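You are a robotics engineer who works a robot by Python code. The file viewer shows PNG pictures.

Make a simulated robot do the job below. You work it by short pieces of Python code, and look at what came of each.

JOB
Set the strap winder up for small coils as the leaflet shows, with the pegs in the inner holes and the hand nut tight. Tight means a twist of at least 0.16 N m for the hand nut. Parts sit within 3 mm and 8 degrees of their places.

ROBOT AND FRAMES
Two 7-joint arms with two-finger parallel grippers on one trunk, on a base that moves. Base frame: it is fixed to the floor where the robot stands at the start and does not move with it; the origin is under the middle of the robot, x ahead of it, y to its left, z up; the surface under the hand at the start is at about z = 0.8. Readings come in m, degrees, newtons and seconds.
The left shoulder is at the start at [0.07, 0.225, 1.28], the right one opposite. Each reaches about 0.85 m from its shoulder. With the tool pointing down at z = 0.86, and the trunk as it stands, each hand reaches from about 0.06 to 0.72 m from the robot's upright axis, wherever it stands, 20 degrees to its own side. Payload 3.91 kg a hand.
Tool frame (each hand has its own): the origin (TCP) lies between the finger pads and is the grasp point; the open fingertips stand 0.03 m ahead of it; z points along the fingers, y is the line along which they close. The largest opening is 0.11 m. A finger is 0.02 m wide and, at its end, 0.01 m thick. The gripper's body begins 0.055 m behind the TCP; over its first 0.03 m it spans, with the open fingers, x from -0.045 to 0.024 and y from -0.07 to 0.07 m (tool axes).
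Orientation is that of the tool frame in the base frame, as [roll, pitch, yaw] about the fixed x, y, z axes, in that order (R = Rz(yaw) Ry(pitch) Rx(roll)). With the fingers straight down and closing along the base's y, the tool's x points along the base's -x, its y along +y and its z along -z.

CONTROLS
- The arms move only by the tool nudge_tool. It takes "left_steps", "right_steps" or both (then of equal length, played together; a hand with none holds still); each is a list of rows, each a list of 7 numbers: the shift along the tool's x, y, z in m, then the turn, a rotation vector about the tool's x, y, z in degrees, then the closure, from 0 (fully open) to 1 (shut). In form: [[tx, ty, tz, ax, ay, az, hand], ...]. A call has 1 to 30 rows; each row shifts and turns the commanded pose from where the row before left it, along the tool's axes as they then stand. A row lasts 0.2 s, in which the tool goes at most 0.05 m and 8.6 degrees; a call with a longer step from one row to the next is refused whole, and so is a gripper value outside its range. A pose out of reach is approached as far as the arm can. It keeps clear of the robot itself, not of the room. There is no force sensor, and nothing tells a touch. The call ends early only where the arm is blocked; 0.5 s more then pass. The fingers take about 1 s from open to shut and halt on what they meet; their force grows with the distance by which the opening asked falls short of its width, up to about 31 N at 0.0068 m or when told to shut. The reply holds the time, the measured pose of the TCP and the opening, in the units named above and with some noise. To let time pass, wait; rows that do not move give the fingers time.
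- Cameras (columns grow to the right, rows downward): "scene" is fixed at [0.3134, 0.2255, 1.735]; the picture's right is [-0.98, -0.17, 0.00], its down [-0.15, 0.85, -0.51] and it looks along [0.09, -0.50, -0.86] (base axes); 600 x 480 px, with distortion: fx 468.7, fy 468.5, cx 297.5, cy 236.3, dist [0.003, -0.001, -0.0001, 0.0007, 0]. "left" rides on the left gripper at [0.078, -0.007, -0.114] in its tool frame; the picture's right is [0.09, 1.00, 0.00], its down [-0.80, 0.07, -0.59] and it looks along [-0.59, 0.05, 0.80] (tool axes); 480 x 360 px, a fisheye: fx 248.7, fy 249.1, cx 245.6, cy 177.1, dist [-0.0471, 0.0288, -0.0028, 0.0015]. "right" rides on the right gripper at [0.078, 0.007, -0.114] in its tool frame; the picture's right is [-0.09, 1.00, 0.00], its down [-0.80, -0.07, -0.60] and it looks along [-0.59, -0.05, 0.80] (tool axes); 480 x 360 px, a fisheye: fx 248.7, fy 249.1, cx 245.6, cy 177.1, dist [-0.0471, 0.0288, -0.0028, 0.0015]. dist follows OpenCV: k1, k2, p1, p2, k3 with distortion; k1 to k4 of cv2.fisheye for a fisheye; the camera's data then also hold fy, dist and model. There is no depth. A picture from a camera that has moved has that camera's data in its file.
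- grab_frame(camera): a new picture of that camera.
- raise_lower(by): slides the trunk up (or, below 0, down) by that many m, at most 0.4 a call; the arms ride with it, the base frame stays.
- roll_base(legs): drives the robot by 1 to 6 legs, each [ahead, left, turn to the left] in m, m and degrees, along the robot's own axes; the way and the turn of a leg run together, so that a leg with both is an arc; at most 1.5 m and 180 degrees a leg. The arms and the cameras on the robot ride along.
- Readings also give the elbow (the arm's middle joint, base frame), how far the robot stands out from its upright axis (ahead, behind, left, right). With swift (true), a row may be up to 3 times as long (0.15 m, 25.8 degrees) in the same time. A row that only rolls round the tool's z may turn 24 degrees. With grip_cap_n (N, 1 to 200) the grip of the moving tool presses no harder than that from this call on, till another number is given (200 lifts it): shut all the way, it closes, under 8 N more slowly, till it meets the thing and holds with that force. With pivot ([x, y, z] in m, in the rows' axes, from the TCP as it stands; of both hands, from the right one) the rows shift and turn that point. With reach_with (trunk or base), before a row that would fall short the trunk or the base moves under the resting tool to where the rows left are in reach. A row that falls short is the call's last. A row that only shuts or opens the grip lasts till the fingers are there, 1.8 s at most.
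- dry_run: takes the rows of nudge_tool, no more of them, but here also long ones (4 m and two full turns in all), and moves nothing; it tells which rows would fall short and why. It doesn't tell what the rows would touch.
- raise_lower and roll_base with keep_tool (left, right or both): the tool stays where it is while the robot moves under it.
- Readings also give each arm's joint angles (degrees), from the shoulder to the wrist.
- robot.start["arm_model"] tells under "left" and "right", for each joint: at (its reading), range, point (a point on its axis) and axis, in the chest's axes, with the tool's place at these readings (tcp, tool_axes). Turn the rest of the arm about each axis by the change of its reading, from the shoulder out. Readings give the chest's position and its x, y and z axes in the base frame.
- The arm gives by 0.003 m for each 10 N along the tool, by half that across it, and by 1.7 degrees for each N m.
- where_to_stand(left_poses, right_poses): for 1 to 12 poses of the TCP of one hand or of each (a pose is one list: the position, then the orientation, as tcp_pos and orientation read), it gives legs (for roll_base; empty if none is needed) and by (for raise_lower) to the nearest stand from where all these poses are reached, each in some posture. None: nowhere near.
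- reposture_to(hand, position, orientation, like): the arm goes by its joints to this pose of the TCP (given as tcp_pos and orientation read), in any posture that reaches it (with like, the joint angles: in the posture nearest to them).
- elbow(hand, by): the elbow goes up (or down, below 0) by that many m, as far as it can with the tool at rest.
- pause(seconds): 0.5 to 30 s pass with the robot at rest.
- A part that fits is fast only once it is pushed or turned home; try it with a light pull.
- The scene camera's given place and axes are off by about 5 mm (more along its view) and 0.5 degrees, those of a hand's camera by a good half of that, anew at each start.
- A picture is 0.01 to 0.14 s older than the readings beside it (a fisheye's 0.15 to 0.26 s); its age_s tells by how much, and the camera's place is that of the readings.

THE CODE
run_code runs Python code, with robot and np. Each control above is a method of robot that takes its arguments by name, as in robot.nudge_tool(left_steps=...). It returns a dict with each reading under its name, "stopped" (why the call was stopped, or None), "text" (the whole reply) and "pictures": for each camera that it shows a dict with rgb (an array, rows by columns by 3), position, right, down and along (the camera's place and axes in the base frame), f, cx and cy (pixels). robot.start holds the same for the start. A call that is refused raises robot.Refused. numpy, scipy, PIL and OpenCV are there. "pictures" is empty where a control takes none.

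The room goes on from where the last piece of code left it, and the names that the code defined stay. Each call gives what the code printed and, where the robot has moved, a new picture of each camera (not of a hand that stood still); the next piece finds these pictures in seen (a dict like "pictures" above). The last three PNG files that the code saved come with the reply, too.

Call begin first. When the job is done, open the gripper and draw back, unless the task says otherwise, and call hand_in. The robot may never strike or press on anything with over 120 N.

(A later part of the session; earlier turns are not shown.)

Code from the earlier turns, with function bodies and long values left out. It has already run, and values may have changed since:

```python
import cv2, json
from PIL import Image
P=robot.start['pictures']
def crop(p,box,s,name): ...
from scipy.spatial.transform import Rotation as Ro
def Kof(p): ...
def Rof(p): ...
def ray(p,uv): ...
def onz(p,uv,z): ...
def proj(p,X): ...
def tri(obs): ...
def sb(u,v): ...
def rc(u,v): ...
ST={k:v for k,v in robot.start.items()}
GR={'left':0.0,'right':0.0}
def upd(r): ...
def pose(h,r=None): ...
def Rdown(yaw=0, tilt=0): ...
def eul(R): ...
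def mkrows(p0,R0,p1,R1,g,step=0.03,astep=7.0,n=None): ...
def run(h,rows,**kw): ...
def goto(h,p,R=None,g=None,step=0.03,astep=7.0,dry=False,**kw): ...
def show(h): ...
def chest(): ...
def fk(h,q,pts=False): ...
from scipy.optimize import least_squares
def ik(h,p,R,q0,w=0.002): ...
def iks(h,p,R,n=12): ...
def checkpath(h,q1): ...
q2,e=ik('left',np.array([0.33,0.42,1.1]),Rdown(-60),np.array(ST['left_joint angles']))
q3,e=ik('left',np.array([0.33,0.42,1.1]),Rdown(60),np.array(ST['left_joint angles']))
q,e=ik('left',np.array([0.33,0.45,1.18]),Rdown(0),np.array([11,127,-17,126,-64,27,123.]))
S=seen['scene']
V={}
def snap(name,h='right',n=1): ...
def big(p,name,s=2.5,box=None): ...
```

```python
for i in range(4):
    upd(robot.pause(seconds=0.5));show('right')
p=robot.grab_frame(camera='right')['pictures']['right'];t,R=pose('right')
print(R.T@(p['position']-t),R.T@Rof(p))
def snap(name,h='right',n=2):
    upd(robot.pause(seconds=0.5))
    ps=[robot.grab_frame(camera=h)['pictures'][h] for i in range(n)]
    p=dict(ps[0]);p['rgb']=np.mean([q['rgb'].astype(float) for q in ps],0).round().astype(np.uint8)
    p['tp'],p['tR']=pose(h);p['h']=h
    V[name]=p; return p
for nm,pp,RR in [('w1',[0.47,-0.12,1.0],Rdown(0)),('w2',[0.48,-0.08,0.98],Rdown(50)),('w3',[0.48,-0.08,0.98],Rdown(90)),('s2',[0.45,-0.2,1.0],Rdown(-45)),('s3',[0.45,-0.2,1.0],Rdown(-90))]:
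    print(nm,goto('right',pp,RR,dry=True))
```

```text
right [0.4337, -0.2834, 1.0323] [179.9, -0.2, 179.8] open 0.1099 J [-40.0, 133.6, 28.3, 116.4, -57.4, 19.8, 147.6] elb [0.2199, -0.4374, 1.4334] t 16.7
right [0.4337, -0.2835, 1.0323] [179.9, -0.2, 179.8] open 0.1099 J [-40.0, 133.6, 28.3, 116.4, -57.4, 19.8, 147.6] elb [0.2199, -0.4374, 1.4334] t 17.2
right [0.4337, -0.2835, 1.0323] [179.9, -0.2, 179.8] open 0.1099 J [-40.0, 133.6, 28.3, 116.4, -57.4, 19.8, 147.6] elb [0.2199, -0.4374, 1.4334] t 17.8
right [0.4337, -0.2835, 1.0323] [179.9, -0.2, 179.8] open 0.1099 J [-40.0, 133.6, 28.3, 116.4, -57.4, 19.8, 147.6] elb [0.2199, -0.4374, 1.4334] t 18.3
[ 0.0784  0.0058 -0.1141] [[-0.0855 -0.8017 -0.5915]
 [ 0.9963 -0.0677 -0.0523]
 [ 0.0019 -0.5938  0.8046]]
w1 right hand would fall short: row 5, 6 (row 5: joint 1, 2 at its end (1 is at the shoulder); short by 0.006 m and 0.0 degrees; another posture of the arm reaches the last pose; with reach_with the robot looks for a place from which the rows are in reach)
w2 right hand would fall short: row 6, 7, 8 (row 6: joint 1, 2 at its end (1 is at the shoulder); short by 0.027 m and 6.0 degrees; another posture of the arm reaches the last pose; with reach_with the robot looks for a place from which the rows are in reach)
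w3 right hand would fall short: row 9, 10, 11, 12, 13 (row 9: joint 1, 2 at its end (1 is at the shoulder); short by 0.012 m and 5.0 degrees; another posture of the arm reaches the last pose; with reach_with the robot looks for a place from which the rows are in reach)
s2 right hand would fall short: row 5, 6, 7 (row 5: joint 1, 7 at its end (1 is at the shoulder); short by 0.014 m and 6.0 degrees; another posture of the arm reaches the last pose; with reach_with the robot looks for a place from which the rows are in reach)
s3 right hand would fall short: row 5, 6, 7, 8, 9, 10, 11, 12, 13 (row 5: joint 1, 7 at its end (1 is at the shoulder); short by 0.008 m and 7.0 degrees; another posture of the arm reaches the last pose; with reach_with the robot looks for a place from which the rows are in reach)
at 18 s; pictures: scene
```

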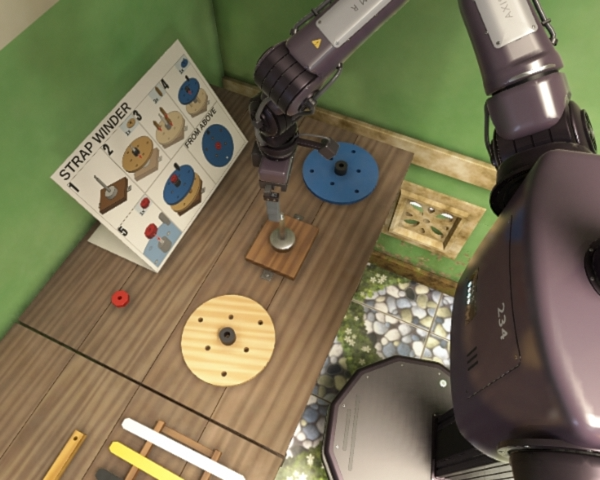

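```python
q,e=ik('right',np.array([0.43,-0.25,1.10]),Rdown(20),np.array([113,59,-122,111,-74,7,140.]));print(q,e)
r=goto('right',[0.42,-0.285,1.12],Rdown(20));show('right')
checkpath('right',q)
for nm,p in dict(wood=[0.5,-0.05,0.84],woodH=[0.5,-0.05,1.0],sp=[0.435,-0.285,0.88],spH=[0.435,-0.285,1.02],peg=[0.5,-0.61,0.86],blue=[0.334,-0.52,0.84]).items():
    for y in (0,45,90):
        qq,e=ik('right',np.array(p),Rdown(y),np.array([90,50,-110,100,-69,0,140.-y]));print(nm,y,np.round(qq),round(e,3),fk('right',qq,True)[3])
```

```text
[ 134.9647   51.1279 -129.7102  115.7772  -76.1415   22.8184  127.8636] 7.051005955396067e-05
right [0.4211, -0.2867, 1.12] [179.9, 0.1, -159.7] open 0.1099 J [-24.5, 133.8, 27.5, 119.0, -64.8, 31.3, 125.9] elb [0.1751, -0.4342, 1.468] t 19.4
[ 0.4173 -0.2833  1.1221] elb [ 0.1746 -0.4312  1.4693] wr [ 0.4172 -0.2832  1.3121]
[ 0.3982 -0.3744  1.1357] elb [ 0.0841 -0.4807  1.433 ] wr [ 0.376  -0.3975  1.323 ]
[ 0.3855 -0.3766  1.1047] elb [ 0.0491 -0.5117  1.3572] wr [ 0.3522 -0.4397  1.2808]
[ 0.3973 -0.3109  1.0765] elb [ 0.0789 -0.5218  1.2908] wr [ 0.372  -0.4086  1.2375]
[ 0.4087 -0.2324  1.0706] elb [ 0.1473 -0.5118  1.2752] wr [ 0.4065 -0.3358  1.23  ]
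[ 0.4137 -0.2009  1.0745] elb [ 0.2084 -0.4848  1.3232] wr [ 0.4258 -0.2693  1.2513]
[ 0.43   -0.2501  1.1   ] elb [ 0.2202 -0.4451  1.4143] wr [ 0.4301 -0.2501  1.29  ]
wood 0 [  76.   14. -104.   70.  -69.   -7.  147.] 0.0 [ 0.3558 -0.2746  1.2063]
wood 45 [  80.   13. -111.   72.  -65.   -2.  106.] 0.0 [ 0.361  -0.2688  1.2249]
wood 90 [  81.   12. -112.   72.  -64.   -1.   61.] 0.0 [ 0.362  -0.2672  1.2291]
woodH 0 [ 106.   15. -115.   88.  -70.   16.  162.] 0.0 [ 0.3549 -0.284   1.3524]
woodH 45 [ 109.   14. -120.   89.  -65.   19.  119.] 0.0 [ 0.352  -0.2774  1.3677]
woodH 90 [ 110.   14. -121.   89.  -64.   20.   75.] 0.0 [ 0.351  -0.2752  1.3721]
sp 0 [  82.   58. -106.  101.  -68.   -8.  132.] 0.0 [ 0.2422 -0.4659  1.2528]
sp 45 [  84.   58. -109.  101.  -67.   -7.   87.] 0.0 [ 0.2442 -0.465   1.2577]
sp 90 [  85.   58. -109.  101.  -67.   -7.   42.] 0.0 [ 0.2445 -0.4649  1.2584]
spH 0 [ 118.   59. -124.  112.  -75.    9.  140.] 0.0 [ 0.2249 -0.4692  1.3512]
spH 45 [ 119.   58. -125.  112.  -75.   10.   95.] 0.0 [ 0.225  -0.4683  1.3541]
spH 90 [ 119.   58. -126.  112.  -75.   10.   50.] 0.0 [ 0.225  -0.4682  1.3545]
peg 0 [  77.   45. -129.   24.  -57.   38.   83.] 0.0 [ 0.2828 -0.4245  1.2206]
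peg 45 [  77.   46. -129.   24.  -57.   38.   38.] 0.0 [ 0.2826 -0.4249  1.2211]
peg 90 [  77.   46. -129.   24.  -57.   38.   -7.] 0.0 [ 0.2826 -0.4249  1.2211]
blue 0 [ 29.  87. -61.  91. -58.  -3.  92.] 0.0 [ 0.0933 -0.5203  1.2587]
blue 45 [ 30.  87. -62.  91. -57.  -3.  47.] 0.0 [ 0.0934 -0.5203  1.2589]
blue 90 [ 30.  87. -62.  91. -57.  -3.   2.] 0.0 [ 0.0934 -0.5203  1.2589]
at 19 s; pictures: scene, right
```

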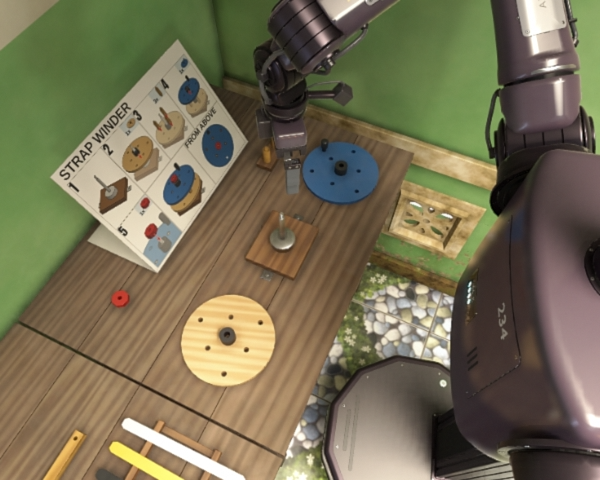

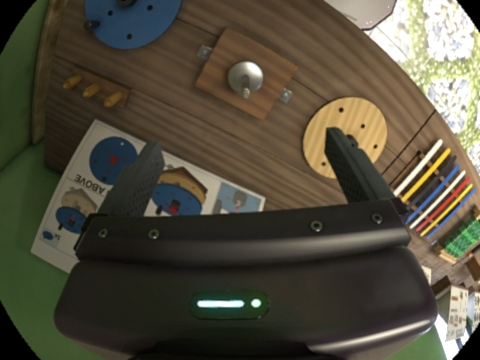

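```python
snap('h1')
r=upd(robot.reposture_to(hand='right',position=[0.43,-0.25,1.10],orientation=list(map(float,eul(Rdown(20)))),like=list(map(float,q))));show('right')
snap('h2')
def safe(h,p,R=None,**kw):
    t=goto(h,p,R,dry=True)
    if 'every row is in reach' not in t: print('NOT MOVED',t);return False
    goto(h,p,R,**kw);return True
for nm,pp,RR in [('w1',[0.47,-0.12,1.02],Rdown(0)),('w2',[0.48,-0.06,0.98],Rdown(45)),('w3',[0.48,-0.06,0.98],Rdown(90)),('w4',[0.46,-0.07,0.98],Rdown(140)),('w5',[0.46,-0.07,1.0],Rdown(190))]:
    if safe('right',pp,RR): snap(nm);show('right')
def sheet(names,fn,s=1.5):
    ims=[cv2.resize(V[n]['rgb'][:240],None,fx=s,fy=s,interpolation=cv2.INTER_CUBIC) for n in names if n in V]
    if len(ims)%2: ims.append(ims[0]*0)
    Image.fromarray(np.vstack([np.hstack(ims[i:i+2]) for i in range(0,len(ims),2)])).save(fn)
sheet(['h2','w1','w2','w3','w4','w5'],'a.png')
for k,p in V.items():
    if 'tp' in p: print(k,p['tR'].T@(p['position']-p['tp']),Ro.from_matrix(p['tR'].T@Rof(p)).as_rotvec(degrees=True))
```

```text
right [0.4298, -0.2494, 1.1005] [179.8, -0.1, -160.2] open 0.1099 J [132.3, 52.6, -125.2, 116.2, -79.2, 21.9, 128.2] elb [0.2215, -0.4534, 1.4011] t 25.9
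right [0.4721, -0.1205, 1.019] [-179.8, 0.3, -179.8] open 0.1099 J [112.5, 29.1, -118.3, 103.6, -69.0, 14.7, 162.2] elb [0.3234, -0.3551, 1.3746] t 29.3
right [0.4772, -0.0608, 0.9796] [179.7, -0.2, -135.1] open 0.1099 J [111.1, 15.7, -124.0, 96.7, -60.0, 17.2, 124.5] elb [0.3492, -0.291, 1.3749] t 32.5
right [0.4798, -0.0596, 0.9807] [-179.6, -0.3, -90.0] open 0.1099 J [114.0, 13.4, -128.0, 97.1, -55.7, 18.9, 81.7] elb [0.3453, -0.2776, 1.3911] t 34.8
right [0.4608, -0.0694, 0.9795] [179.9, 0.3, -40.1] open 0.1099 J [114.3, 16.8, -127.2, 102.2, -56.3, 17.0, 32.9] elb [0.341, -0.2998, 1.389] t 37.3
right [0.4581, -0.0706, 1.0] [-179.9, -0.1, 10.2] open 0.1099 J [118.6, 16.5, -128.4, 104.0, -55.1, 19.4, -15.9] elb [0.3296, -0.2931, 1.4114] t 39.9
h1 [ 0.0789  0.0056 -0.1119] [-27.7503 -30.0924  91.4825]
h2 [ 0.0775  0.0066 -0.1133] [-27.6037 -30.0547  91.5013]
w1 [ 0.0786  0.0065 -0.1126] [-27.6895 -30.0484  91.5106]
w2 [ 0.0786  0.006  -0.1146] [-27.4535 -30.1569  91.5246]
w3 [ 0.0792  0.0061 -0.1129] [-27.623  -29.9526  91.446 ]
w4 [ 0.0774  0.0081 -0.1141] [-27.6554 -30.2318  91.6142]
w5 [ 0.078   0.0072 -0.1137] [-27.579  -29.9688  91.4572]
at 40 s; pictures: scene, right, a.png
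```

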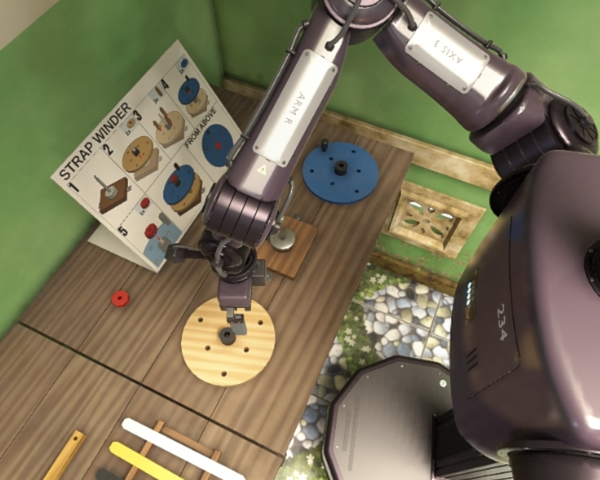

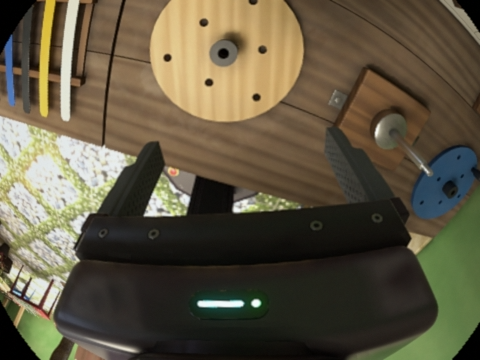

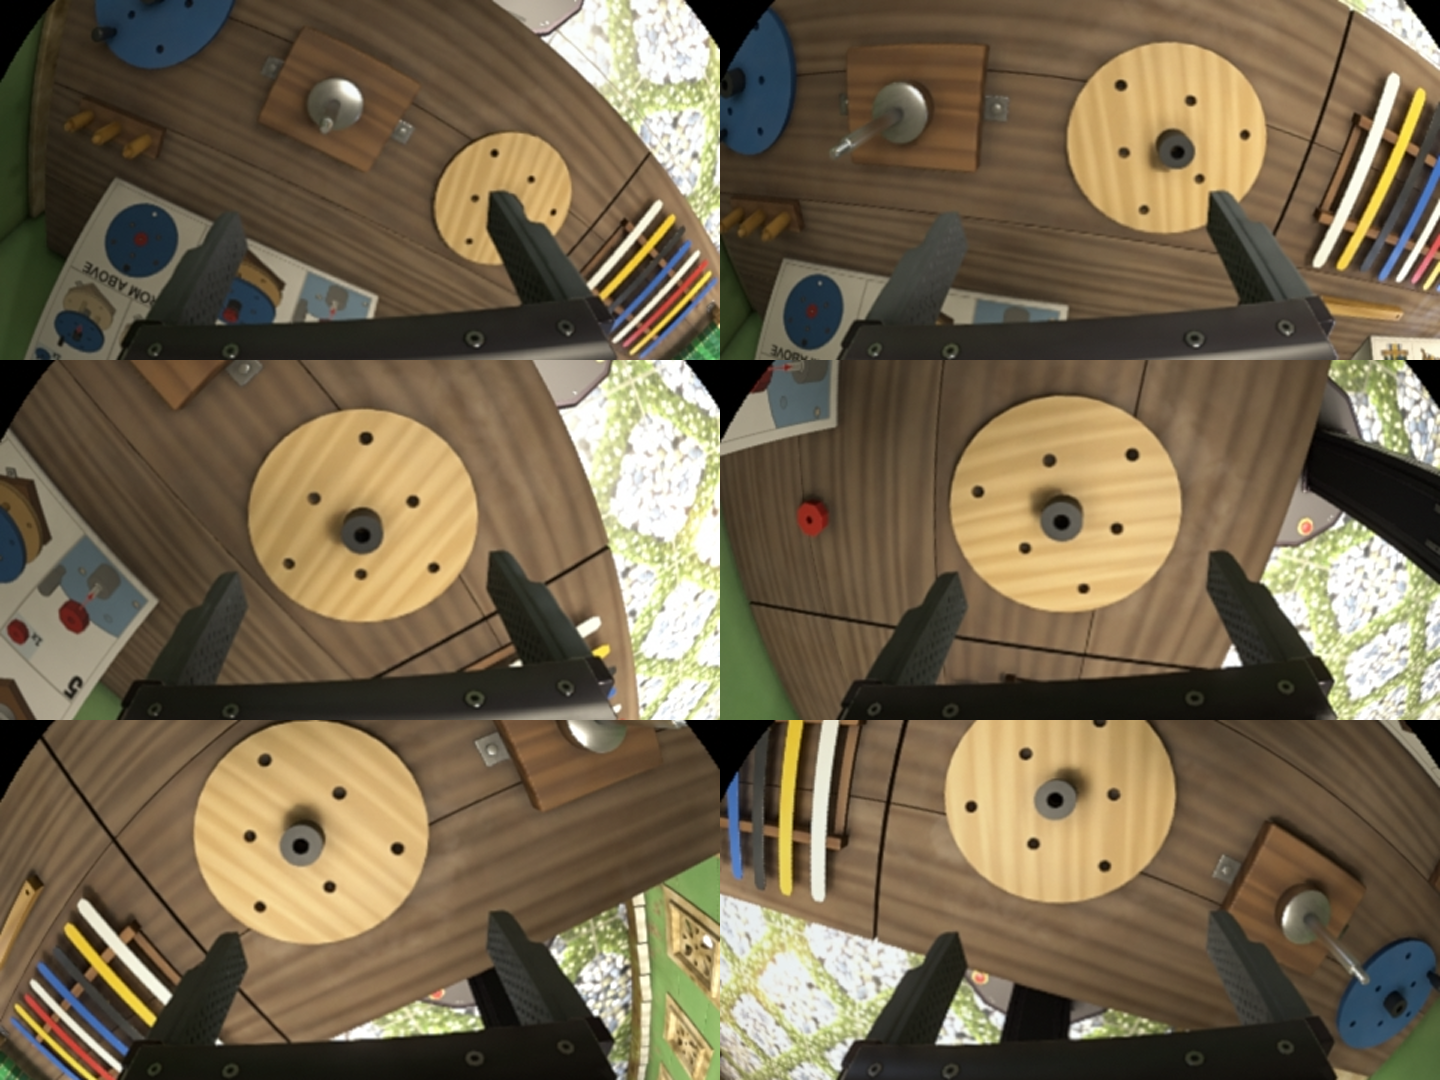

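```python
from scipy import ndimage as ndi
def samp(img,uv):
    uv=np.asarray(uv);sh=uv.shape[:-1];u=uv.reshape(-1,2)
    if img.ndim==2: return ndi.map_coordinates(img.astype(float),[u[:,1],u[:,0]],order=3,mode='nearest').reshape(sh)
    return np.stack([samp(img[...,c],uv) for c in range(3)],-1)
def lin(p): return (p['rgb']/255.)**2.2
def findhole(p,X,r=0.0045,search=True):
    g=p['rgb'].astype(float).max(2)
    X=np.array(X,float)
    uv=proj(p,X)
    if not(6<uv[0]<g.shape[1]-6 and 5<uv[1]<g.shape[0]-5): return None
    gs=np.arange(-0.012,0.01201,0.0004);gx,gy=np.meshgrid(gs,gs)
    for it in range(2):
        W=X+np.stack([gx,gy,0*gx],-1);im=samp(g,proj(p,W).reshape(*gx.shape,2))
        if it==0:
            sm=ndi.gaussian_filter(im,4)+1000*(np.hypot(gx,gy)>0.008);i=np.unravel_index(sm.argmin(),sm.shape);X=W[i]
    # radial edge
    th=np.linspace(0,2*np.pi,36,endpoint=False);rs=np.arange(0.001,r+0.004,0.0001)
    for it in range(3):
        W=X+np.stack([np.outer(np.cos(th),rs),np.outer(np.sin(th),rs),np.zeros((36,len(rs)))],-1)
        im=samp(g,proj(p,W).reshape(36,-1,2));d=np.gradient(im,axis=1)
        re=rs[d.argmax(1)]
        A=np.c_[np.cos(th),np.sin(th),np.ones(36)];s=np.linalg.lstsq(A,re,rcond=None)[0]
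        X=X+[s[0],s[1],0]
    return proj(p,X),s[2],np.std(re-A@s),d.max(1).mean()*10
p=V['w3']
WH=[onz(p,((u-720)/1.5,(v-360)/1.5),0.808) for u,v in [(1049,460),(1132,454),(1116,528),(1083,588),(1025,548),(978,491)]]
WH.append(onz(p,((1061-720)/1.5,(522-360)/1.5),0.83))
p=V['b1']
BH=[onz(p,(u/2.5,v/2.5),0.808) for u,v in [(553,72),(687,57),(670,179),(619,286),(517,220),(437,130)]]
BH.append(onz(p,(577/2.5,165/2.5),0.83))
PTS=np.array(WH+BH);print(PTS)
V['st']=P['right']
OBS=[]
for k,p in V.items():
    for j,X in enumerate(PTS):
        o=findhole(p,X,0.006 if j%7==6 else 0.0045)
        if o is None: continue
        ok=o[2]<0.0005 and 0.003<o[1]<0.0075 and o[3]>10 and np.linalg.norm(X-p['position'])<0.48
        if ok: OBS.append((k,j,o[0]));print(k,j,np.round(o[0],1),np.round([o[1]*1e3,o[2]*1e3,o[3]],2),end=' | ')
    print()
```

```text
[[ 0.509  -0.0887  0.808 ]
 [ 0.4456 -0.0883  0.808 ]
 [ 0.4615 -0.0268  0.808 ]
 [ 0.4937  0.0279  0.808 ]
 [ 0.5389 -0.0157  0.808 ]
 [ 0.5696 -0.0714  0.808 ]
 [ 0.5031 -0.0437  0.83  ]
 [ 0.2892 -0.5242  0.808 ]
 [ 0.2867 -0.4611  0.808 ]
 [ 0.3487 -0.4731  0.808 ]
 [ 0.4049 -0.5028  0.808 ]
 [ 0.3631 -0.5509  0.808 ]
 [ 0.3095 -0.5842  0.808 ]
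 [ 0.3338 -0.5161  0.83  ]]
b1 7 [220.9  28.7] [ 5.03  0.11 31.14] | b1 8 [274.5  22.5] [ 5.11  0.07 35.03] | b1 9 [267.5  71.4] [ 5.12  0.15 30.59] | b1 10 [247.4 114.3] [ 5.21  0.19 24.72] | b1 11 [206.9  87.8] [ 5.22  0.19 23.17] | b1 12 [174.3  51.9] [ 5.04  0.14 23.69] | b1 13 [230.6  65.7] [ 6.19  0.14 17.79] | 
b2 7 [151.8  15.1] [ 5.1   0.11 22.51] | b2 9 [191.5  46.3] [ 4.96  0.2  22.13] | b2 10 [178.   85.4] [ 5.17  0.13 19.5 ] | b2 11 [144.   65.2] [ 5.05  0.19 16.03] | b2 12 [118.2  37.9] [ 5.02  0.15 18.43] | b2 13 [156.8  43.7] [ 6.3   0.26 11.36] | 
s1 0 [368.9 120.2] [ 4.83  0.12 38.85] | s1 1 [373.5  82.6] [ 4.96  0.11 50.98] | s1 2 [403.8  94. ] [ 4.73  0.19 46.29] | s1 3 [424.1 113. ] [ 4.73  0.19 41.69] | s1 4 [400.7 136. ] [ 4.72  0.15 39.99] | s1 5 [372.2 152.2] [ 4.69  0.17 36.7 ] | s1 6 [398.4 122.8] [ 5.68  0.2  17.54] | s1 7 [75.9 18. ] [ 5.09  0.14 17.52] | s1 9 [109.3  43.8] [ 5.17  0.13 18.78] | s1 10 [101.7  82.7] [ 5.09  0.15 14.91] | s1 11 [73.2 66.2] [ 5.04  0.22 13.21] | s1 12 [51.8 42.3] [ 4.99  0.17 14.89] | s1 13 [76.9 44.8] [ 6.19  0.19 10.44] | 
h1 9 [149.3   7.5] [ 4.9   0.15 18.11] | h1 10 [129.1  36.4] [ 4.96  0.18 17.05] | 
h2 0 [316.1 131.9] [ 4.89  0.21 30.45] | h2 1 [329.2 101.7] [ 4.87  0.24 38.24] | h2 10 [106.1  32.3] [ 5.13  0.17 14.33] | 
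w1 0 [268.9 101.4] [ 5.09  0.16 46.33] | w1 1 [266.9  56.5] [ 5.11  0.12 60.53] | w1 2 [313.3  66.8] [ 4.94  0.11 58.73] | w1 3 [349.5  89.5] [ 5.02  0.11 52.92] | w1 4 [319.3 118.8] [ 4.91  0.17 47.61] | w1 5 [282.1 139.5] [ 5.01  0.12 43.5 ] | w1 6 [304.6 101.3] [ 6.09  0.21 21.11] | 
w2 0 [209.   91.9] [ 5.11  0.17 44.08] | w2 1 [243.6  51.8] [ 5.16  0.15 68.05] | w2 2 [274.8  93.9] [ 5.01  0.17 62.39] | w2 3 [288.6 138.2] [ 4.9   0.18 56.04] | w2 4 [240.  142.4] [ 5.15  0.28 48.86] | w2 5 [192.  135.3] [ 5.15  0.21 42.08] | w2 6 [241.1 116.6] [ 6.15  0.18 22.23] | 
w3 0 [219.1  66.6] [ 5.21  0.16 54.36] | w3 1 [274.4  62.7] [ 5.05  0.15 73.07] | w3 2 [264.1 112. ] [ 4.93  0.14 65.73] | w3 3 [242. 152.] [ 4.96  0.24 56.46] | w3 4 [202.8 125. ] [ 5.03  0.12 59.71] | w3 5 [171.4  87.5] [ 5.13  0.11 56.47] | w3 6 [227.3 107.8] [ 6.12  0.18 33.42] | 
w4 0 [225.8  48.3] [ 5.1   0.11 68.91] | w4 1 [264.5  85.3] [ 5.06  0.14 70.43] | w4 2 [219.3 110.9] [ 4.99  0.13 69.06] | w4 3 [172.8 124.2] [ 5.04  0.2  60.32] | w4 4 [166.1  77.1] [ 4.98  0.13 65.78] | w4 5 [176.   26.3] [ 5.18  0.11 65.34] | w4 6 [200.   83.8] [ 6.1   0.13 48.93] | 
w5 0 [262.2  49.2] [ 5.14  0.15 60.17] | w5 1 [256.  97.] [ 4.98  0.14 60.07] | w5 2 [208.5  82. ] [ 5.04  0.13 67.83] | w5 3 [167.   57.3] [ 5.08  0.09 68.36] | w5 4 [203.4  22.1] [ 5.16  0.11 70.15] | w5 6 [222.9  53.1] [ 6.13  0.13 47.97] |
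at 40 s; pictures: none, as the robot has not moved
```

```python
def corr(p,m):
    q=dict(p);R=Rof(p);q['position']=np.array(p['position'])+R@m[:3];R2=R@Ro.from_rotvec(m[3:6]).as_matrix()
    q['right'],q['down'],q['along']=R2.T;return q
def ba(OBS,PTS,perview=None):
    ks=sorted({o[0] for o in OBS});n=len(PTS)
    def f(x):
        m=x[:6];X=x[6:6+3*n].reshape(-1,3);cs={k:corr(V[k],m+(x[6+3*n+6*i:12+3*n+6*i] if perview else 0)) for i,k in enumerate(ks)}
        r=np.concatenate([(proj(cs[k],X[j])-uv)/0.15 for k,j,uv in OBS]+[m[:3]/0.003,m[3:]/0.005])
        if perview: r=np.r_[r,(x[6+3*n:].reshape(-1,6)/np.array(perview)).ravel()]
        return r
    s=least_squares(f,np.r_[np.zeros(6),np.array(PTS).ravel(),np.zeros(6*len(ks) if perview else 0)],x_scale=0.001)
    res=s.fun[:2*len(OBS)].reshape(-1,2)*0.15
    cov=np.linalg.pinv(s.jac.T@s.jac)
    print('rms',res.std(),'mount',s.x[:3]*1e3,np.degrees(s.x[3:6]),'sd',np.sqrt(np.diag(cov))[:3]*1e3,np.degrees(np.sqrt(np.diag(cov))[3:6]))
    for k in ks: print(k,np.round(np.mean([r for r,o in zip(res,OBS) if o[0]==k],0),2),end=' ')
    print()
    if perview: print(np.c_[s.x[6+3*n:].reshape(-1,6)[:,:3]*1e3,np.degrees(s.x[6+3*n:].reshape(-1,6)[:,3:])])
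    return s.x[:6],s.x[6:6+3*n].reshape(-1,3)
m,X=ba(OBS,PTS);print(X)
m2,X2=ba(OBS,PTS,[0.0005]*3+[0.001]*3);print(X2)
```

```text
rms 0.2919267163262316 mount [ 2.8176  0.4073 -1.8991] [ 0.1318  0.1095 -0.0717] sd [0.3    1.5227 2.0633] [0.0566 0.053  0.0264]
b1 [ 0.18 -0.15] b2 [-0.41  0.28] h1 [ 0.19 -0.16] h2 [-0.28 -0.25] s1 [0.26 0.1 ] w1 [-0.71 -0.08] w2 [ 0.27 -0.1 ] w3 [0.15 0.47] w4 [-0.01 -0.1 ] w5 [ 0.07 -0.34] 
[[  0.5056  -0.0897   0.8117]
 [  0.4426  -0.0891   0.8114]
 [  0.458   -0.028    0.8115]
 [  0.4899   0.0263   0.8116]
 [  0.5352  -0.0177   0.8118]
 [  0.5664  -0.0725   0.8115]
 [  0.4995  -0.0452   0.8339]
 [  0.2875  -0.5208   0.812 ]
 [  0.5135   2.4048 -24.9266]
 [  0.3466  -0.4703   0.8118]
 [  0.4027  -0.4995   0.8116]
 [  0.3608  -0.5466   0.8125]
 [  0.3077  -0.5804   0.8125]
 [  0.3316  -0.5124   0.8342]]
rms 0.05452661010308973 mount [ 2.1664 -0.4592 -0.3914] [0.1622 0.1909 0.022 ] sd [0.5447 1.8602 2.4445] [0.1218 0.0944 0.0923]
b1 [ 0. -0.] b2 [-0.    0.01] h1 [0.01 0.  ] h2 [-0.03 -0.01] s1 [0.01 0.  ] w1 [-0.01 -0.  ] w2 [ 0. -0.] w3 [0.   0.01] w4 [ 0. -0.] w5 [-0.   -0.01] 
[[ 0.2009 -0.182  -0.117   0.013   0.0037  0.0181]
 [-0.2885  0.264   0.1143 -0.0191 -0.0038 -0.0357]
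 [ 0.1965  0.0083  0.019  -0.0042  0.0114  0.0137]
 [-0.2768 -0.1113 -0.3512  0.0278 -0.0464  0.004 ]
 [ 0.4001 -0.083   0.4142 -0.0184  0.0471 -0.015 ]
 [-0.6835 -0.0453 -0.037   0.0036 -0.0513 -0.0004]
 [ 0.2543 -0.054   0.1324  0.0066  0.0232 -0.0022]
 [ 0.1738  0.4761 -0.0133 -0.0359  0.0074  0.0293]
 [-0.0531 -0.1186  0.1537  0.0121  0.0271 -0.0368]
 [ 0.1365 -0.167  -0.326   0.0209 -0.0109  0.026 ]]
[[ 0.5056 -0.0897  0.81  ]
 [ 0.4426 -0.089   0.8098]
 [ 0.458  -0.0281  0.8101]
 [ 0.49    0.0261  0.8102]
 [ 0.5352 -0.0178  0.8104]
 [ 0.5659 -0.0727  0.8107]
 [ 0.4996 -0.0452  0.8324]
 [ 0.2875 -0.521   0.8088]
 [ 0.3156 -0.0402 -2.8674]
 [ 0.3468 -0.4702  0.8088]
 [ 0.4027 -0.4995  0.8091]
 [ 0.3612 -0.547   0.8089]
 [ 0.3078 -0.5809  0.8088]
 [ 0.3318 -0.5126  0.831 ]]
at 40 s; pictures: none, as the robot has not moved
```

```python
for nm,pp,RR in [('t1',[0.46,-0.16,0.96],Rdown(250,-30)),('t2',[0.45,-0.20,0.93],Rdown(255,-45))]:
    if safe('right',pp,RR): snap(nm);show('right')
for n,f in (('t1','a.png'),('t2','b.png')):
    if n in V: big(V[n],f,3,(60,0,440,260))
```

```text
right [0.4607, -0.1599, 0.9607] [-179.9, 30.1, 69.8] open 0.1099 J [112.4, -1.5, -142.4, 87.4, -70.9, 31.0, -85.7] elb [0.3544, -0.2048, 1.3786] t 42.7
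right [0.4532, -0.199, 0.9294] [-179.8, 44.9, 75.1] open 0.1099 J [102.2, -7.5, -146.9, 78.9, -82.2, 26.4, -94.4] elb [0.3618, -0.1739, 1.327] t 44.4
at 44 s; pictures: scene, right, a.png, b.png
```

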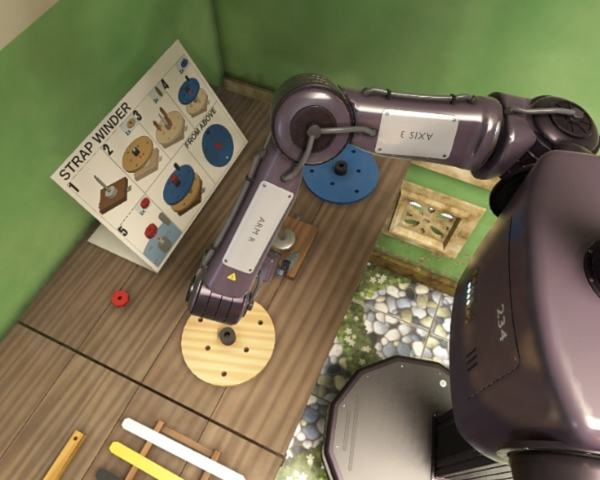

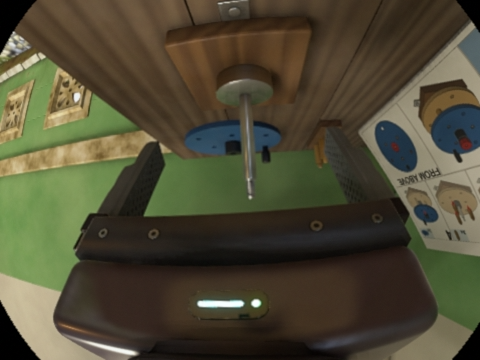

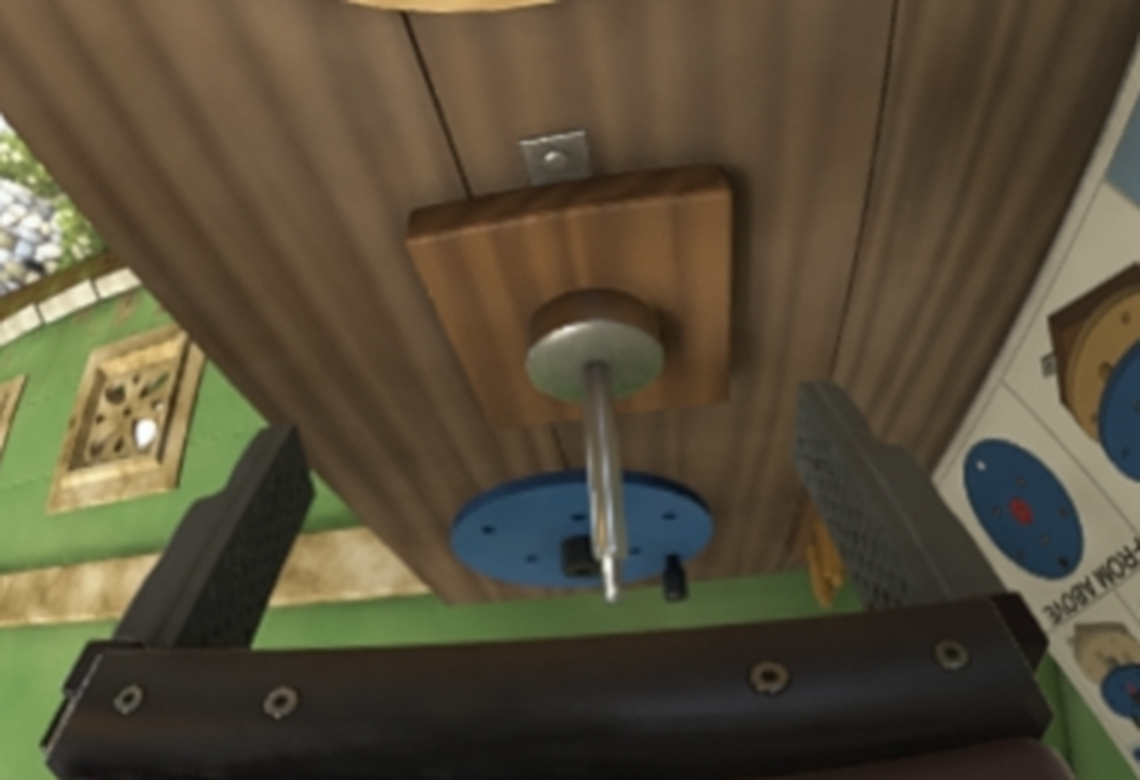

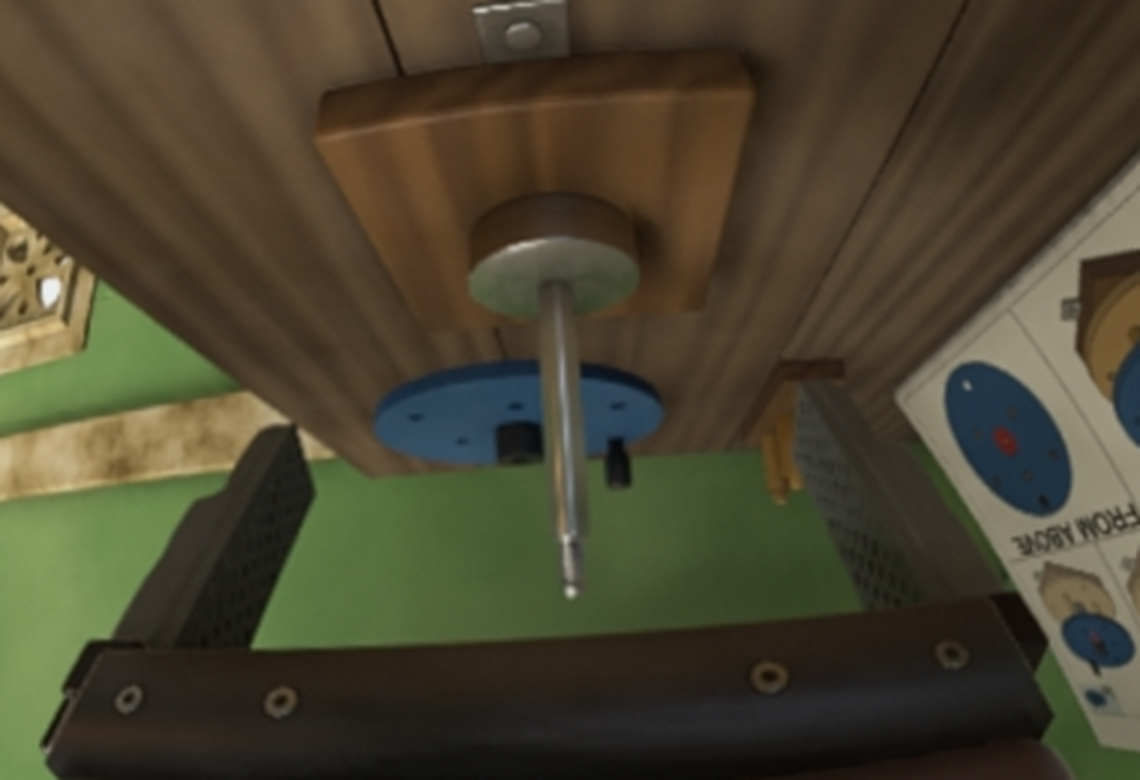

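```python
from PIL import ImageDraw
M={'right':m2.copy(),'left':np.zeros(6)}
def C(p):
    if isinstance(p,str): p=V[p]
    return corr(p,M[p.get('h','right')]) if p['model']=='fisheye' else p
def vrect(p,c,z0,z1,w=0.03,res=0.0002,gain=1.0):
    p=C(p);d=np.array(c[:2])-p['position'][:2];d/=np.linalg.norm(d);rt=np.array([d[1],-d[0],0])
    us=np.arange(-w,w+1e-9,res);zs=np.arange(z1,z0,-res);U,Z=np.meshgrid(us,zs)
    W=np.array([c[0],c[1],0])+U[...,None]*rt+Z[...,None]*np.array([0,0,1.])
    im=Image.fromarray(np.clip(gain*samp(p['rgb'],proj(p,W).reshape(*U.shape,2)),0,255).astype(np.uint8));dr=ImageDraw.Draw(im)
    for z in np.arange(np.ceil(z0*100)/100,z1,0.01):
        y=(z1-z)/res;dr.line([(0,y),(25,y)],fill='yellow');dr.text((2,y-11),'%.2f'%z,fill='yellow')
    for y in range(0,im.height,12): dr.line([(w/res,y),(w/res,y+2)],fill='red')
    return np.array(im)
def hrect(p,c,z,w=0.03,res=0.0002,circ=(),gain=1.0,pts=()):
    p=C(p);us=np.arange(-w,w+1e-9,res);U,Vv=np.meshgrid(us,us)
    W=np.stack([c[0]-Vv,c[1]-U,0*U+z],-1)   # up = +x, right = -y
    im=Image.fromarray(np.clip(gain*samp(p['rgb'],proj(p,W).reshape(*U.shape,2)),0,255).astype(np.uint8));dr=ImageDraw.Draw(im);n=w/res
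    dr.line([(n-5,n),(n+5,n)],fill='red');dr.line([(n,n-5),(n,n+5)],fill='red')
    for r in circ:
        for a in np.linspace(0,2*np.pi,40): dr.point((n+r/res*np.cos(a),n+r/res*np.sin(a)),fill='cyan')
    for q in pts:
        x,y=n-(q[1]-c[1])/res,n-(q[0]-c[0])/res;dr.line([(x-4,y),(x+4,y)],fill='lime');dr.line([(x,y-4),(x,y+4)],fill='lime')
    return np.array(im)
def save(ims,fn,cols=None):
    cols=cols or len(ims);ims=list(ims)
    while len(ims)%cols: ims.append(ims[0]*0)
    Image.fromarray(np.vstack([np.hstack(ims[i:i+cols]) for i in range(0,len(ims),cols)])).save(fn)
print(tri([(C('t2'),(60+571/3-.33,597/3-.33)),(C('t1'),(60+612/3-.33,599/3-.33)),(C('s1'),(618/2.5,276/2.5)),(C('b1'),(1102/2.5,451/2.5)),(C('w1'),((833-720)/1.5,155/1.5))]))
SP=np.array([0.4327,-0.2815])
save([vrect(n,SP,0.80,0.95) for n in('t2','t1','w5','b1','w1')],'a.png')
save([hrect(n,SP,0.836,0.04,circ=(0.025,)) for n in('t2','t1','w5','b1','w1','s1','b2','h1')],'b.png',4)
```

```text
(array([ 0.4334, -0.2789,  0.9383]), [array([-0.8, -1.3]), array([1.8, 1.5]), array([ 1.4, -0.6]), array([-0.3, -0.1]), array([-0.3, -0.5])])
at 44 s; pictures: a.png, b.png
```

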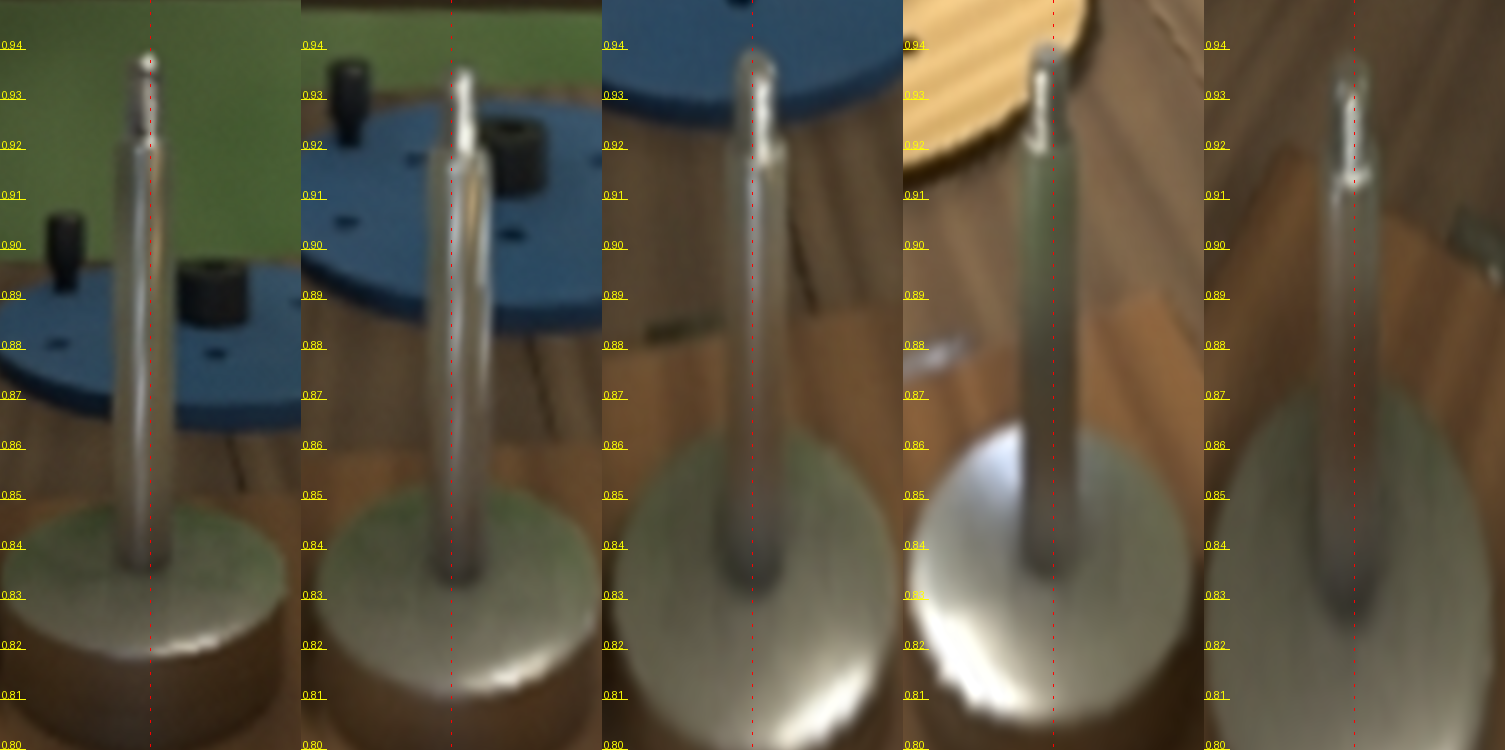

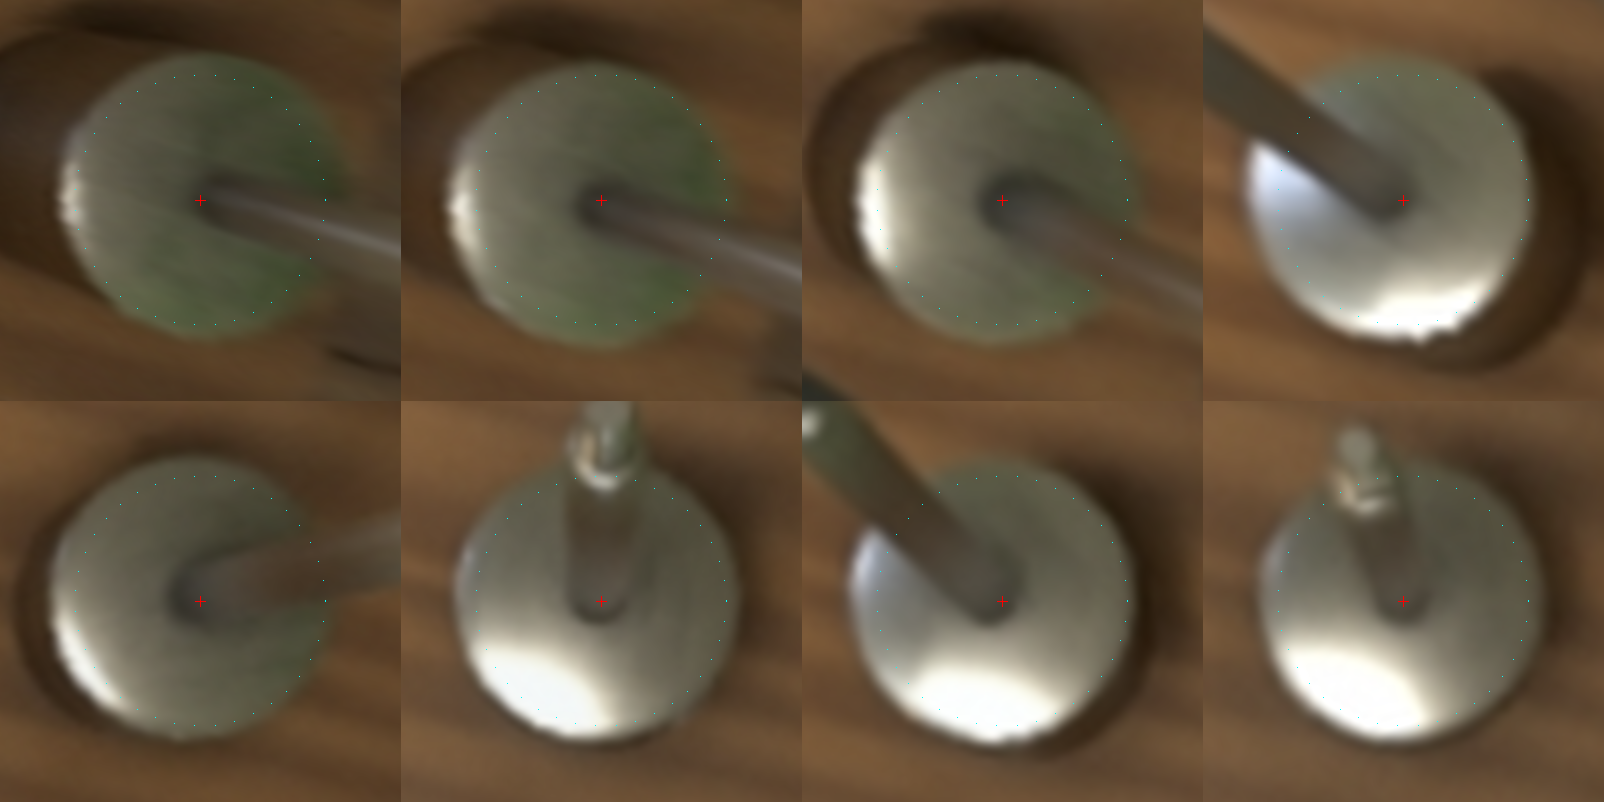

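```python
for k in('t1','t2'):
    p=V[k];print(k,p['tR'].T@(p['position']-p['tp']),Ro.from_matrix(p['tR'].T@Rof(p)).as_rotvec(degrees=True))
safe('right',[0.47,-0.13,1.02],Rdown(240,-10))
safe('right',[0.49,-0.06,1.0],Rdown(130));safe('right',[0.49,-0.05,0.98],Rdown(45));show('right')
CMD={}
def reset(h,p,R):
    r=upd(robot.reposture_to(hand=h,position=list(map(float,p)),orientation=list(map(float,eul(R))),like=list(ST[h+'_joint angles'])))
    CMD[h]=(np.array(p,float),R.copy());return r
def mv(h,p=None,R=None,g=None,step=0.03,astep=7.0,check=True,n=None,**kw):
    p0,R0=CMD[h]
    p=p0 if p is None else np.array(p,float);R=R0 if R is None else R
    if g is not None: GR[h]=g
    rows=mkrows(p0,R0,p,R,GR[h],step,astep,n)
    if check and (np.linalg.norm(p-p0)>0.02 or np.abs(R-R0).max()>0.1):
        t=robot.dry_run(**{h+'_steps':rows[:30]})['text']
        if 'every row is in reach' not in t: raise RuntimeError('NOT MOVED '+t)
    r=run(h,rows,**kw);CMD[h]=(p,R)
    if r.get('stopped') or 'out of reach' in r['text']: print(r['text']);raise RuntimeError('stopped')
    return r
def err(h):
    p,R=pose(h);return np.round((p-CMD[h][0])*1e3,1),np.round(Ro.from_matrix(R@CMD[h][1].T).as_rotvec(degrees=True),2)
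_snap=snap
def snap(name,h='right',n=2):
    p=_snap(name,h,n)
    if h in CMD: p['cp'],p['cR']=CMD[h]
    return p
reset('right',[0.49,-0.05,0.97],Rdown(45));show('right')
for i,(pp,y) in enumerate([([0.49,-0.05,0.97],45),([0.5,-0.045,0.93],45),([0.5,-0.045,0.90],45),([0.502,-0.045,0.90],45),([0.5,-0.045,0.90],45),([0.47,-0.08,0.95],45),([0.5,-0.045,0.90],45),([0.5,-0.045,0.90],0),([0.5,-0.045,0.90],90),([0.5,-0.045,0.90],45)]):
    mv('right',pp,Rdown(y));snap('c%d'%i);print(i,err('right'))
```

```text
t1 [ 0.0793  0.0072 -0.1119] [-27.6196 -30.2445  91.4384]
t2 [ 0.0779  0.0076 -0.1127] [-27.6857 -30.1021  91.4157]
right [0.4891, -0.0505, 0.9804] [-179.7, 0.3, -135.3] open 0.1099 J [101.3, 17.6, -111.0, 91.0, -72.0, 9.9, 118.4] elb [0.3559, -0.2961, 1.3277] t 54.0
right [0.4919, -0.0506, 0.9698] [179.9, -0.2, -135.0] open 0.1099 J [98.0, 17.3, -109.9, 88.8, -72.7, 8.0, 116.5] elb [0.3611, -0.2942, 1.3202] t 54.8
0 (array([-0.9, -0.2,  0. ]), array([-0.14,  0.14,  0.  ]))
1 (array([-1. , -1.7, -0.8]), array([-0.14,  0.14, -0.2 ]))
2 (array([-1.2, -0.2,  0. ]), array([-0.14,  0.14, -0.1 ]))
3 (array([-1.1, -0.7, -1. ]), array([-0.21,  0.21, -0.1 ]))
4 (array([-0.3, -1.5,  0.4]), array([-0.21,  0.21, -0.1 ]))
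5 (array([-1. , -1.6,  0.2]), array([-0.21,  0.21, -0.1 ]))
6 (array([-0.1,  0.6, -0.2]), array([-0.14,  0.14, -0.2 ]))
7 (array([-0.9, -0.6,  0.4]), array([-0.2,  0.1,  0.1]))
8 (array([-1.4,  0. , -1.1]), array([-0.3,  0.2, -0. ]))
9 (array([-0.9, -0.8, -0.6]), array([-0.07,  0.07,  0.  ]))
at 71 s; pictures: scene, right
```

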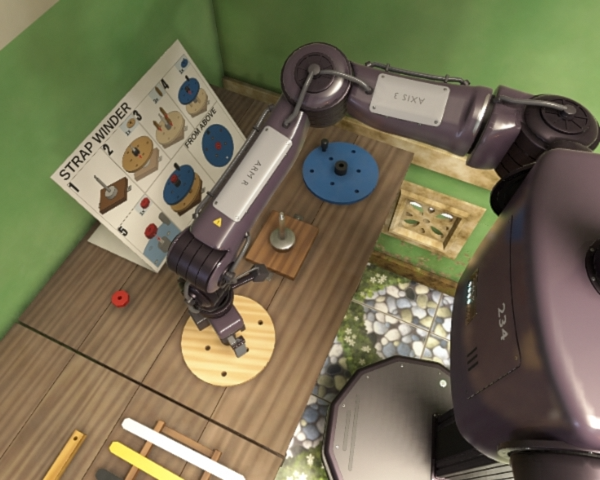

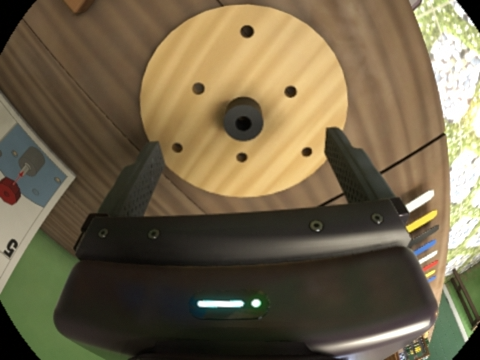

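```python
PTS=X2.copy();PTS[8]=[0.2850,-0.458,0.809]
def detect(k,idx,PT=None):
    p=C(k);out=[];PT=PTS if PT is None else PT
    for j in idx:
        o=findhole(p,PT[j],0.006 if j%7==6 else 0.005)
        if o is not None and o[2]<0.0005 and 0.004<o[1]<0.0075 and o[3]>10: out.append((k,j,o[0]))
    return out
NOMR=np.mean([V[k]['tR'].T@Rof(V[k]) for k in V if 'tR' in V[k]],0);u,s,vt=np.linalg.svd(NOMR);NOMR=u@vt
NOMP=np.mean([V[k]['tR'].T@(V[k]['position']-V[k]['tp']) for k in V if 'tR' in V[k]],0);print(NOMP,NOMR)
NOMP=np.array([0.078,0.007,-0.114])
def camfrom(p,tp,tR):
    q=dict(p);q['position']=tp+tR@NOMP;q['right'],q['down'],q['along']=(tR@NOMR).T;return q
OC=[]
for i in range(10):
    k='c%d'%i;o=detect(k,range(7));OC+=o;p=V[k];s=''
    for q in(p,camfrom(p,p['tp'],p['tR']),camfrom(p,p['cp'],p['cR'])):
        q=corr(q,M['right']);d=np.array([onz(q,uv,PTS[j][2])-PTS[j] for _,j,uv in o]);s+=str(np.round(d.mean(0)[:2]*1e3,2))+' '
    print(k,len(o),s)
```

```text
[ 0.0786  0.0065 -0.1133] [[-0.0878 -0.8009 -0.5924]
 [ 0.9961 -0.071  -0.0517]
 [-0.0007 -0.5946  0.804 ]]
c0 7 [-0.42 -0.91] [-0.78  1.17] [0.54 1.78] 
c1 7 [-0.52 -0.1 ] [-0.58  0.68] [0.93 2.87] 
c2 7 [ 0.33 -0.64] [0.34 1.92] [1.78 2.36] 
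c3 7 [-0.73  0.24] [-0.56  0.88] [1.19 2.18] 
c4 7 [ 1.16 -1.14] [0.23 0.91] [0.75 2.66] 
c5 7 [-0.09 -0.23] [-0.41  0.67] [1.08 2.87] 
c6 7 [ 0.05 -0.49] [0.42 1.11] [0.81 0.79] 
c7 6 [ 0.61 -0.71] [-0.28  0.31] [0.64 1.27] 
c8 7 [-0.8   0.97] [-0.79  1.12] [0.99 2.05] 
c9 7 [-2.93  0.45] [-0.17  0.88] [1.03 1.94]
at 71 s; pictures: none, as the robot has not moved
```

```python
for k,tp,o in [('b1',[0.362,-0.5005,0.9994],[179.9,-0.1,-180.0]),('b2',[0.3984,-0.4012,1.0495],[-179.9,0.3,180.0]),('s1',[0.4337,-0.2835,1.0323],[179.9,-0.2,179.8])]:
    V[k]['tp']=np.array(tp);V[k]['tR']=Ro.from_euler('xyz',o,degrees=True).as_matrix();V[k]['h']='right'
def camof(p,tp,tR,mt):
    q=dict(p);q['position']=tp+tR@mt[0];q['right'],q['down'],q['along']=(tR@mt[1]).T;return q
OT=detect('t1',range(7,13))+detect('t2',range(7,13));print(OT)
ALL=[o for o in OBS if o[1]!=8]+OC
def ba2(OBS,PTS,mt0):
    ks=sorted({o[0] for o in OBS});n=len(PTS);by={k:[o for o in OBS if o[0]==k] for k in ks}
    def un(x): return (mt0[0]+x[:3],Ro.from_rotvec(x[3:6]).as_matrix()@mt0[1])
    def f(x):
        mt=un(x);X=x[6:6+3*n].reshape(-1,3);d=x[6+3*n:].reshape(-1,6);r=[]
        for i,k in enumerate(ks):
            p=V[k];c=camof(p,p['tp']+d[i,:3],Ro.from_rotvec(d[i,3:]).as_matrix()@p['tR'],mt)
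            r.append(((proj(c,X[[o[1] for o in by[k]]])-np.array([o[2] for o in by[k]]))/0.1).ravel())
        return np.concatenate(r+[x[:3]/0.003,x[3:6]/0.005,(d/np.array([0.0005]*3+[0.0015]*3)).ravel(),((X-PTS)/0.02).ravel()])
    s=least_squares(f,np.r_[np.zeros(6),np.array(PTS).ravel(),np.zeros(6*len(ks))],x_scale=0.001)
    cov=np.linalg.pinv(s.jac.T@s.jac);d=s.x[6+3*n:].reshape(-1,6)
    print('rms',s.fun[:2*len(OBS)].std()*.1,'mount',s.x[:3]*1e3,np.degrees(s.x[3:6]),'sd',np.sqrt(np.diag(cov))[:3]*1e3,np.degrees(np.sqrt(np.diag(cov))[3:6]))
    print('view sd',d[:,:3].std(0)*1e3,np.degrees(d[:,3:].std(0)))
    return un(s.x),s.x[6:6+3*n].reshape(-1,3),dict(zip(ks,d))
mt,X3,DV=ba2(ALL,PTS,(NOMP,NOMR));print(mt,X3)
for k,d in DV.items():
    p=V[k]
    if 'cp' in p: print(k,(p['tp']+d[:3]-p['cp'])*1e3,Ro.from_matrix(Ro.from_rotvec(d[3:]).as_matrix()@p['tR']@p['cR'].T).as_rotvec(degrees=True))
```

```text
[]
rms 0.05169366207249198 mount [0.8122 1.8401 0.2806] [-0.162   0.1147 -0.3326] sd [0.3665 0.3088 2.634 ] [0.0567 0.0712 0.0824]
view sd [0.4605 0.3358 0.3783] [0.0412 0.0381 0.0477]
(array([ 0.0788,  0.0088, -0.1137]), array([[-0.0821, -0.8025, -0.591 ],
       [ 0.9966, -0.0681, -0.046 ],
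       [-0.0033, -0.5928,  0.8053]])) [[ 0.5055 -0.089   0.81  ]
 [ 0.4424 -0.0886  0.8097]
 [ 0.4576 -0.0274  0.8099]
 [ 0.4894  0.0271  0.81  ]
 [ 0.5349 -0.0167  0.8102]
 [ 0.5659 -0.0716  0.8105]
 [ 0.4993 -0.0444  0.832 ]
 [ 0.2892 -0.52    0.8103]
 [ 0.285  -0.458   0.809 ]
 [ 0.348  -0.4692  0.8105]
 [ 0.4037 -0.4982  0.8109]
 [ 0.3626 -0.5457  0.8104]
 [ 0.3095 -0.5797  0.81  ]
 [ 0.3332 -0.5116  0.8324]]
c0 [-0.1529 -0.2414 -0.1675] [-0.1559  0.1759 -0.0822]
c1 [-0.6516 -1.3567 -0.4945] [-0.1462  0.144  -0.1679]
c2 [-1.4851 -0.8058 -0.7055] [-0.1712  0.1288 -0.112 ]
c3 [-0.9497 -0.7496 -0.3557] [-0.1549  0.1738 -0.1064]
c4 [-0.5754 -1.2934  0.0926] [-0.1853  0.2129 -0.1303]
c5 [-0.5848 -1.2182 -0.2529] [-0.1883  0.1777 -0.1338]
c6 [-0.8102  0.3781  0.3704] [-0.108   0.16   -0.1727]
c7 [-0.5646 -0.0002  0.2401] [-0.1919  0.0855  0.0958]
c8 [-0.9797  0.0241 -1.1338] [-0.3223  0.1957  0.0161]
c9 [-0.801  -0.5702 -0.7822] [-0.054   0.0793 -0.0643]
at 71 s; pictures: none, as the robot has not moved
```

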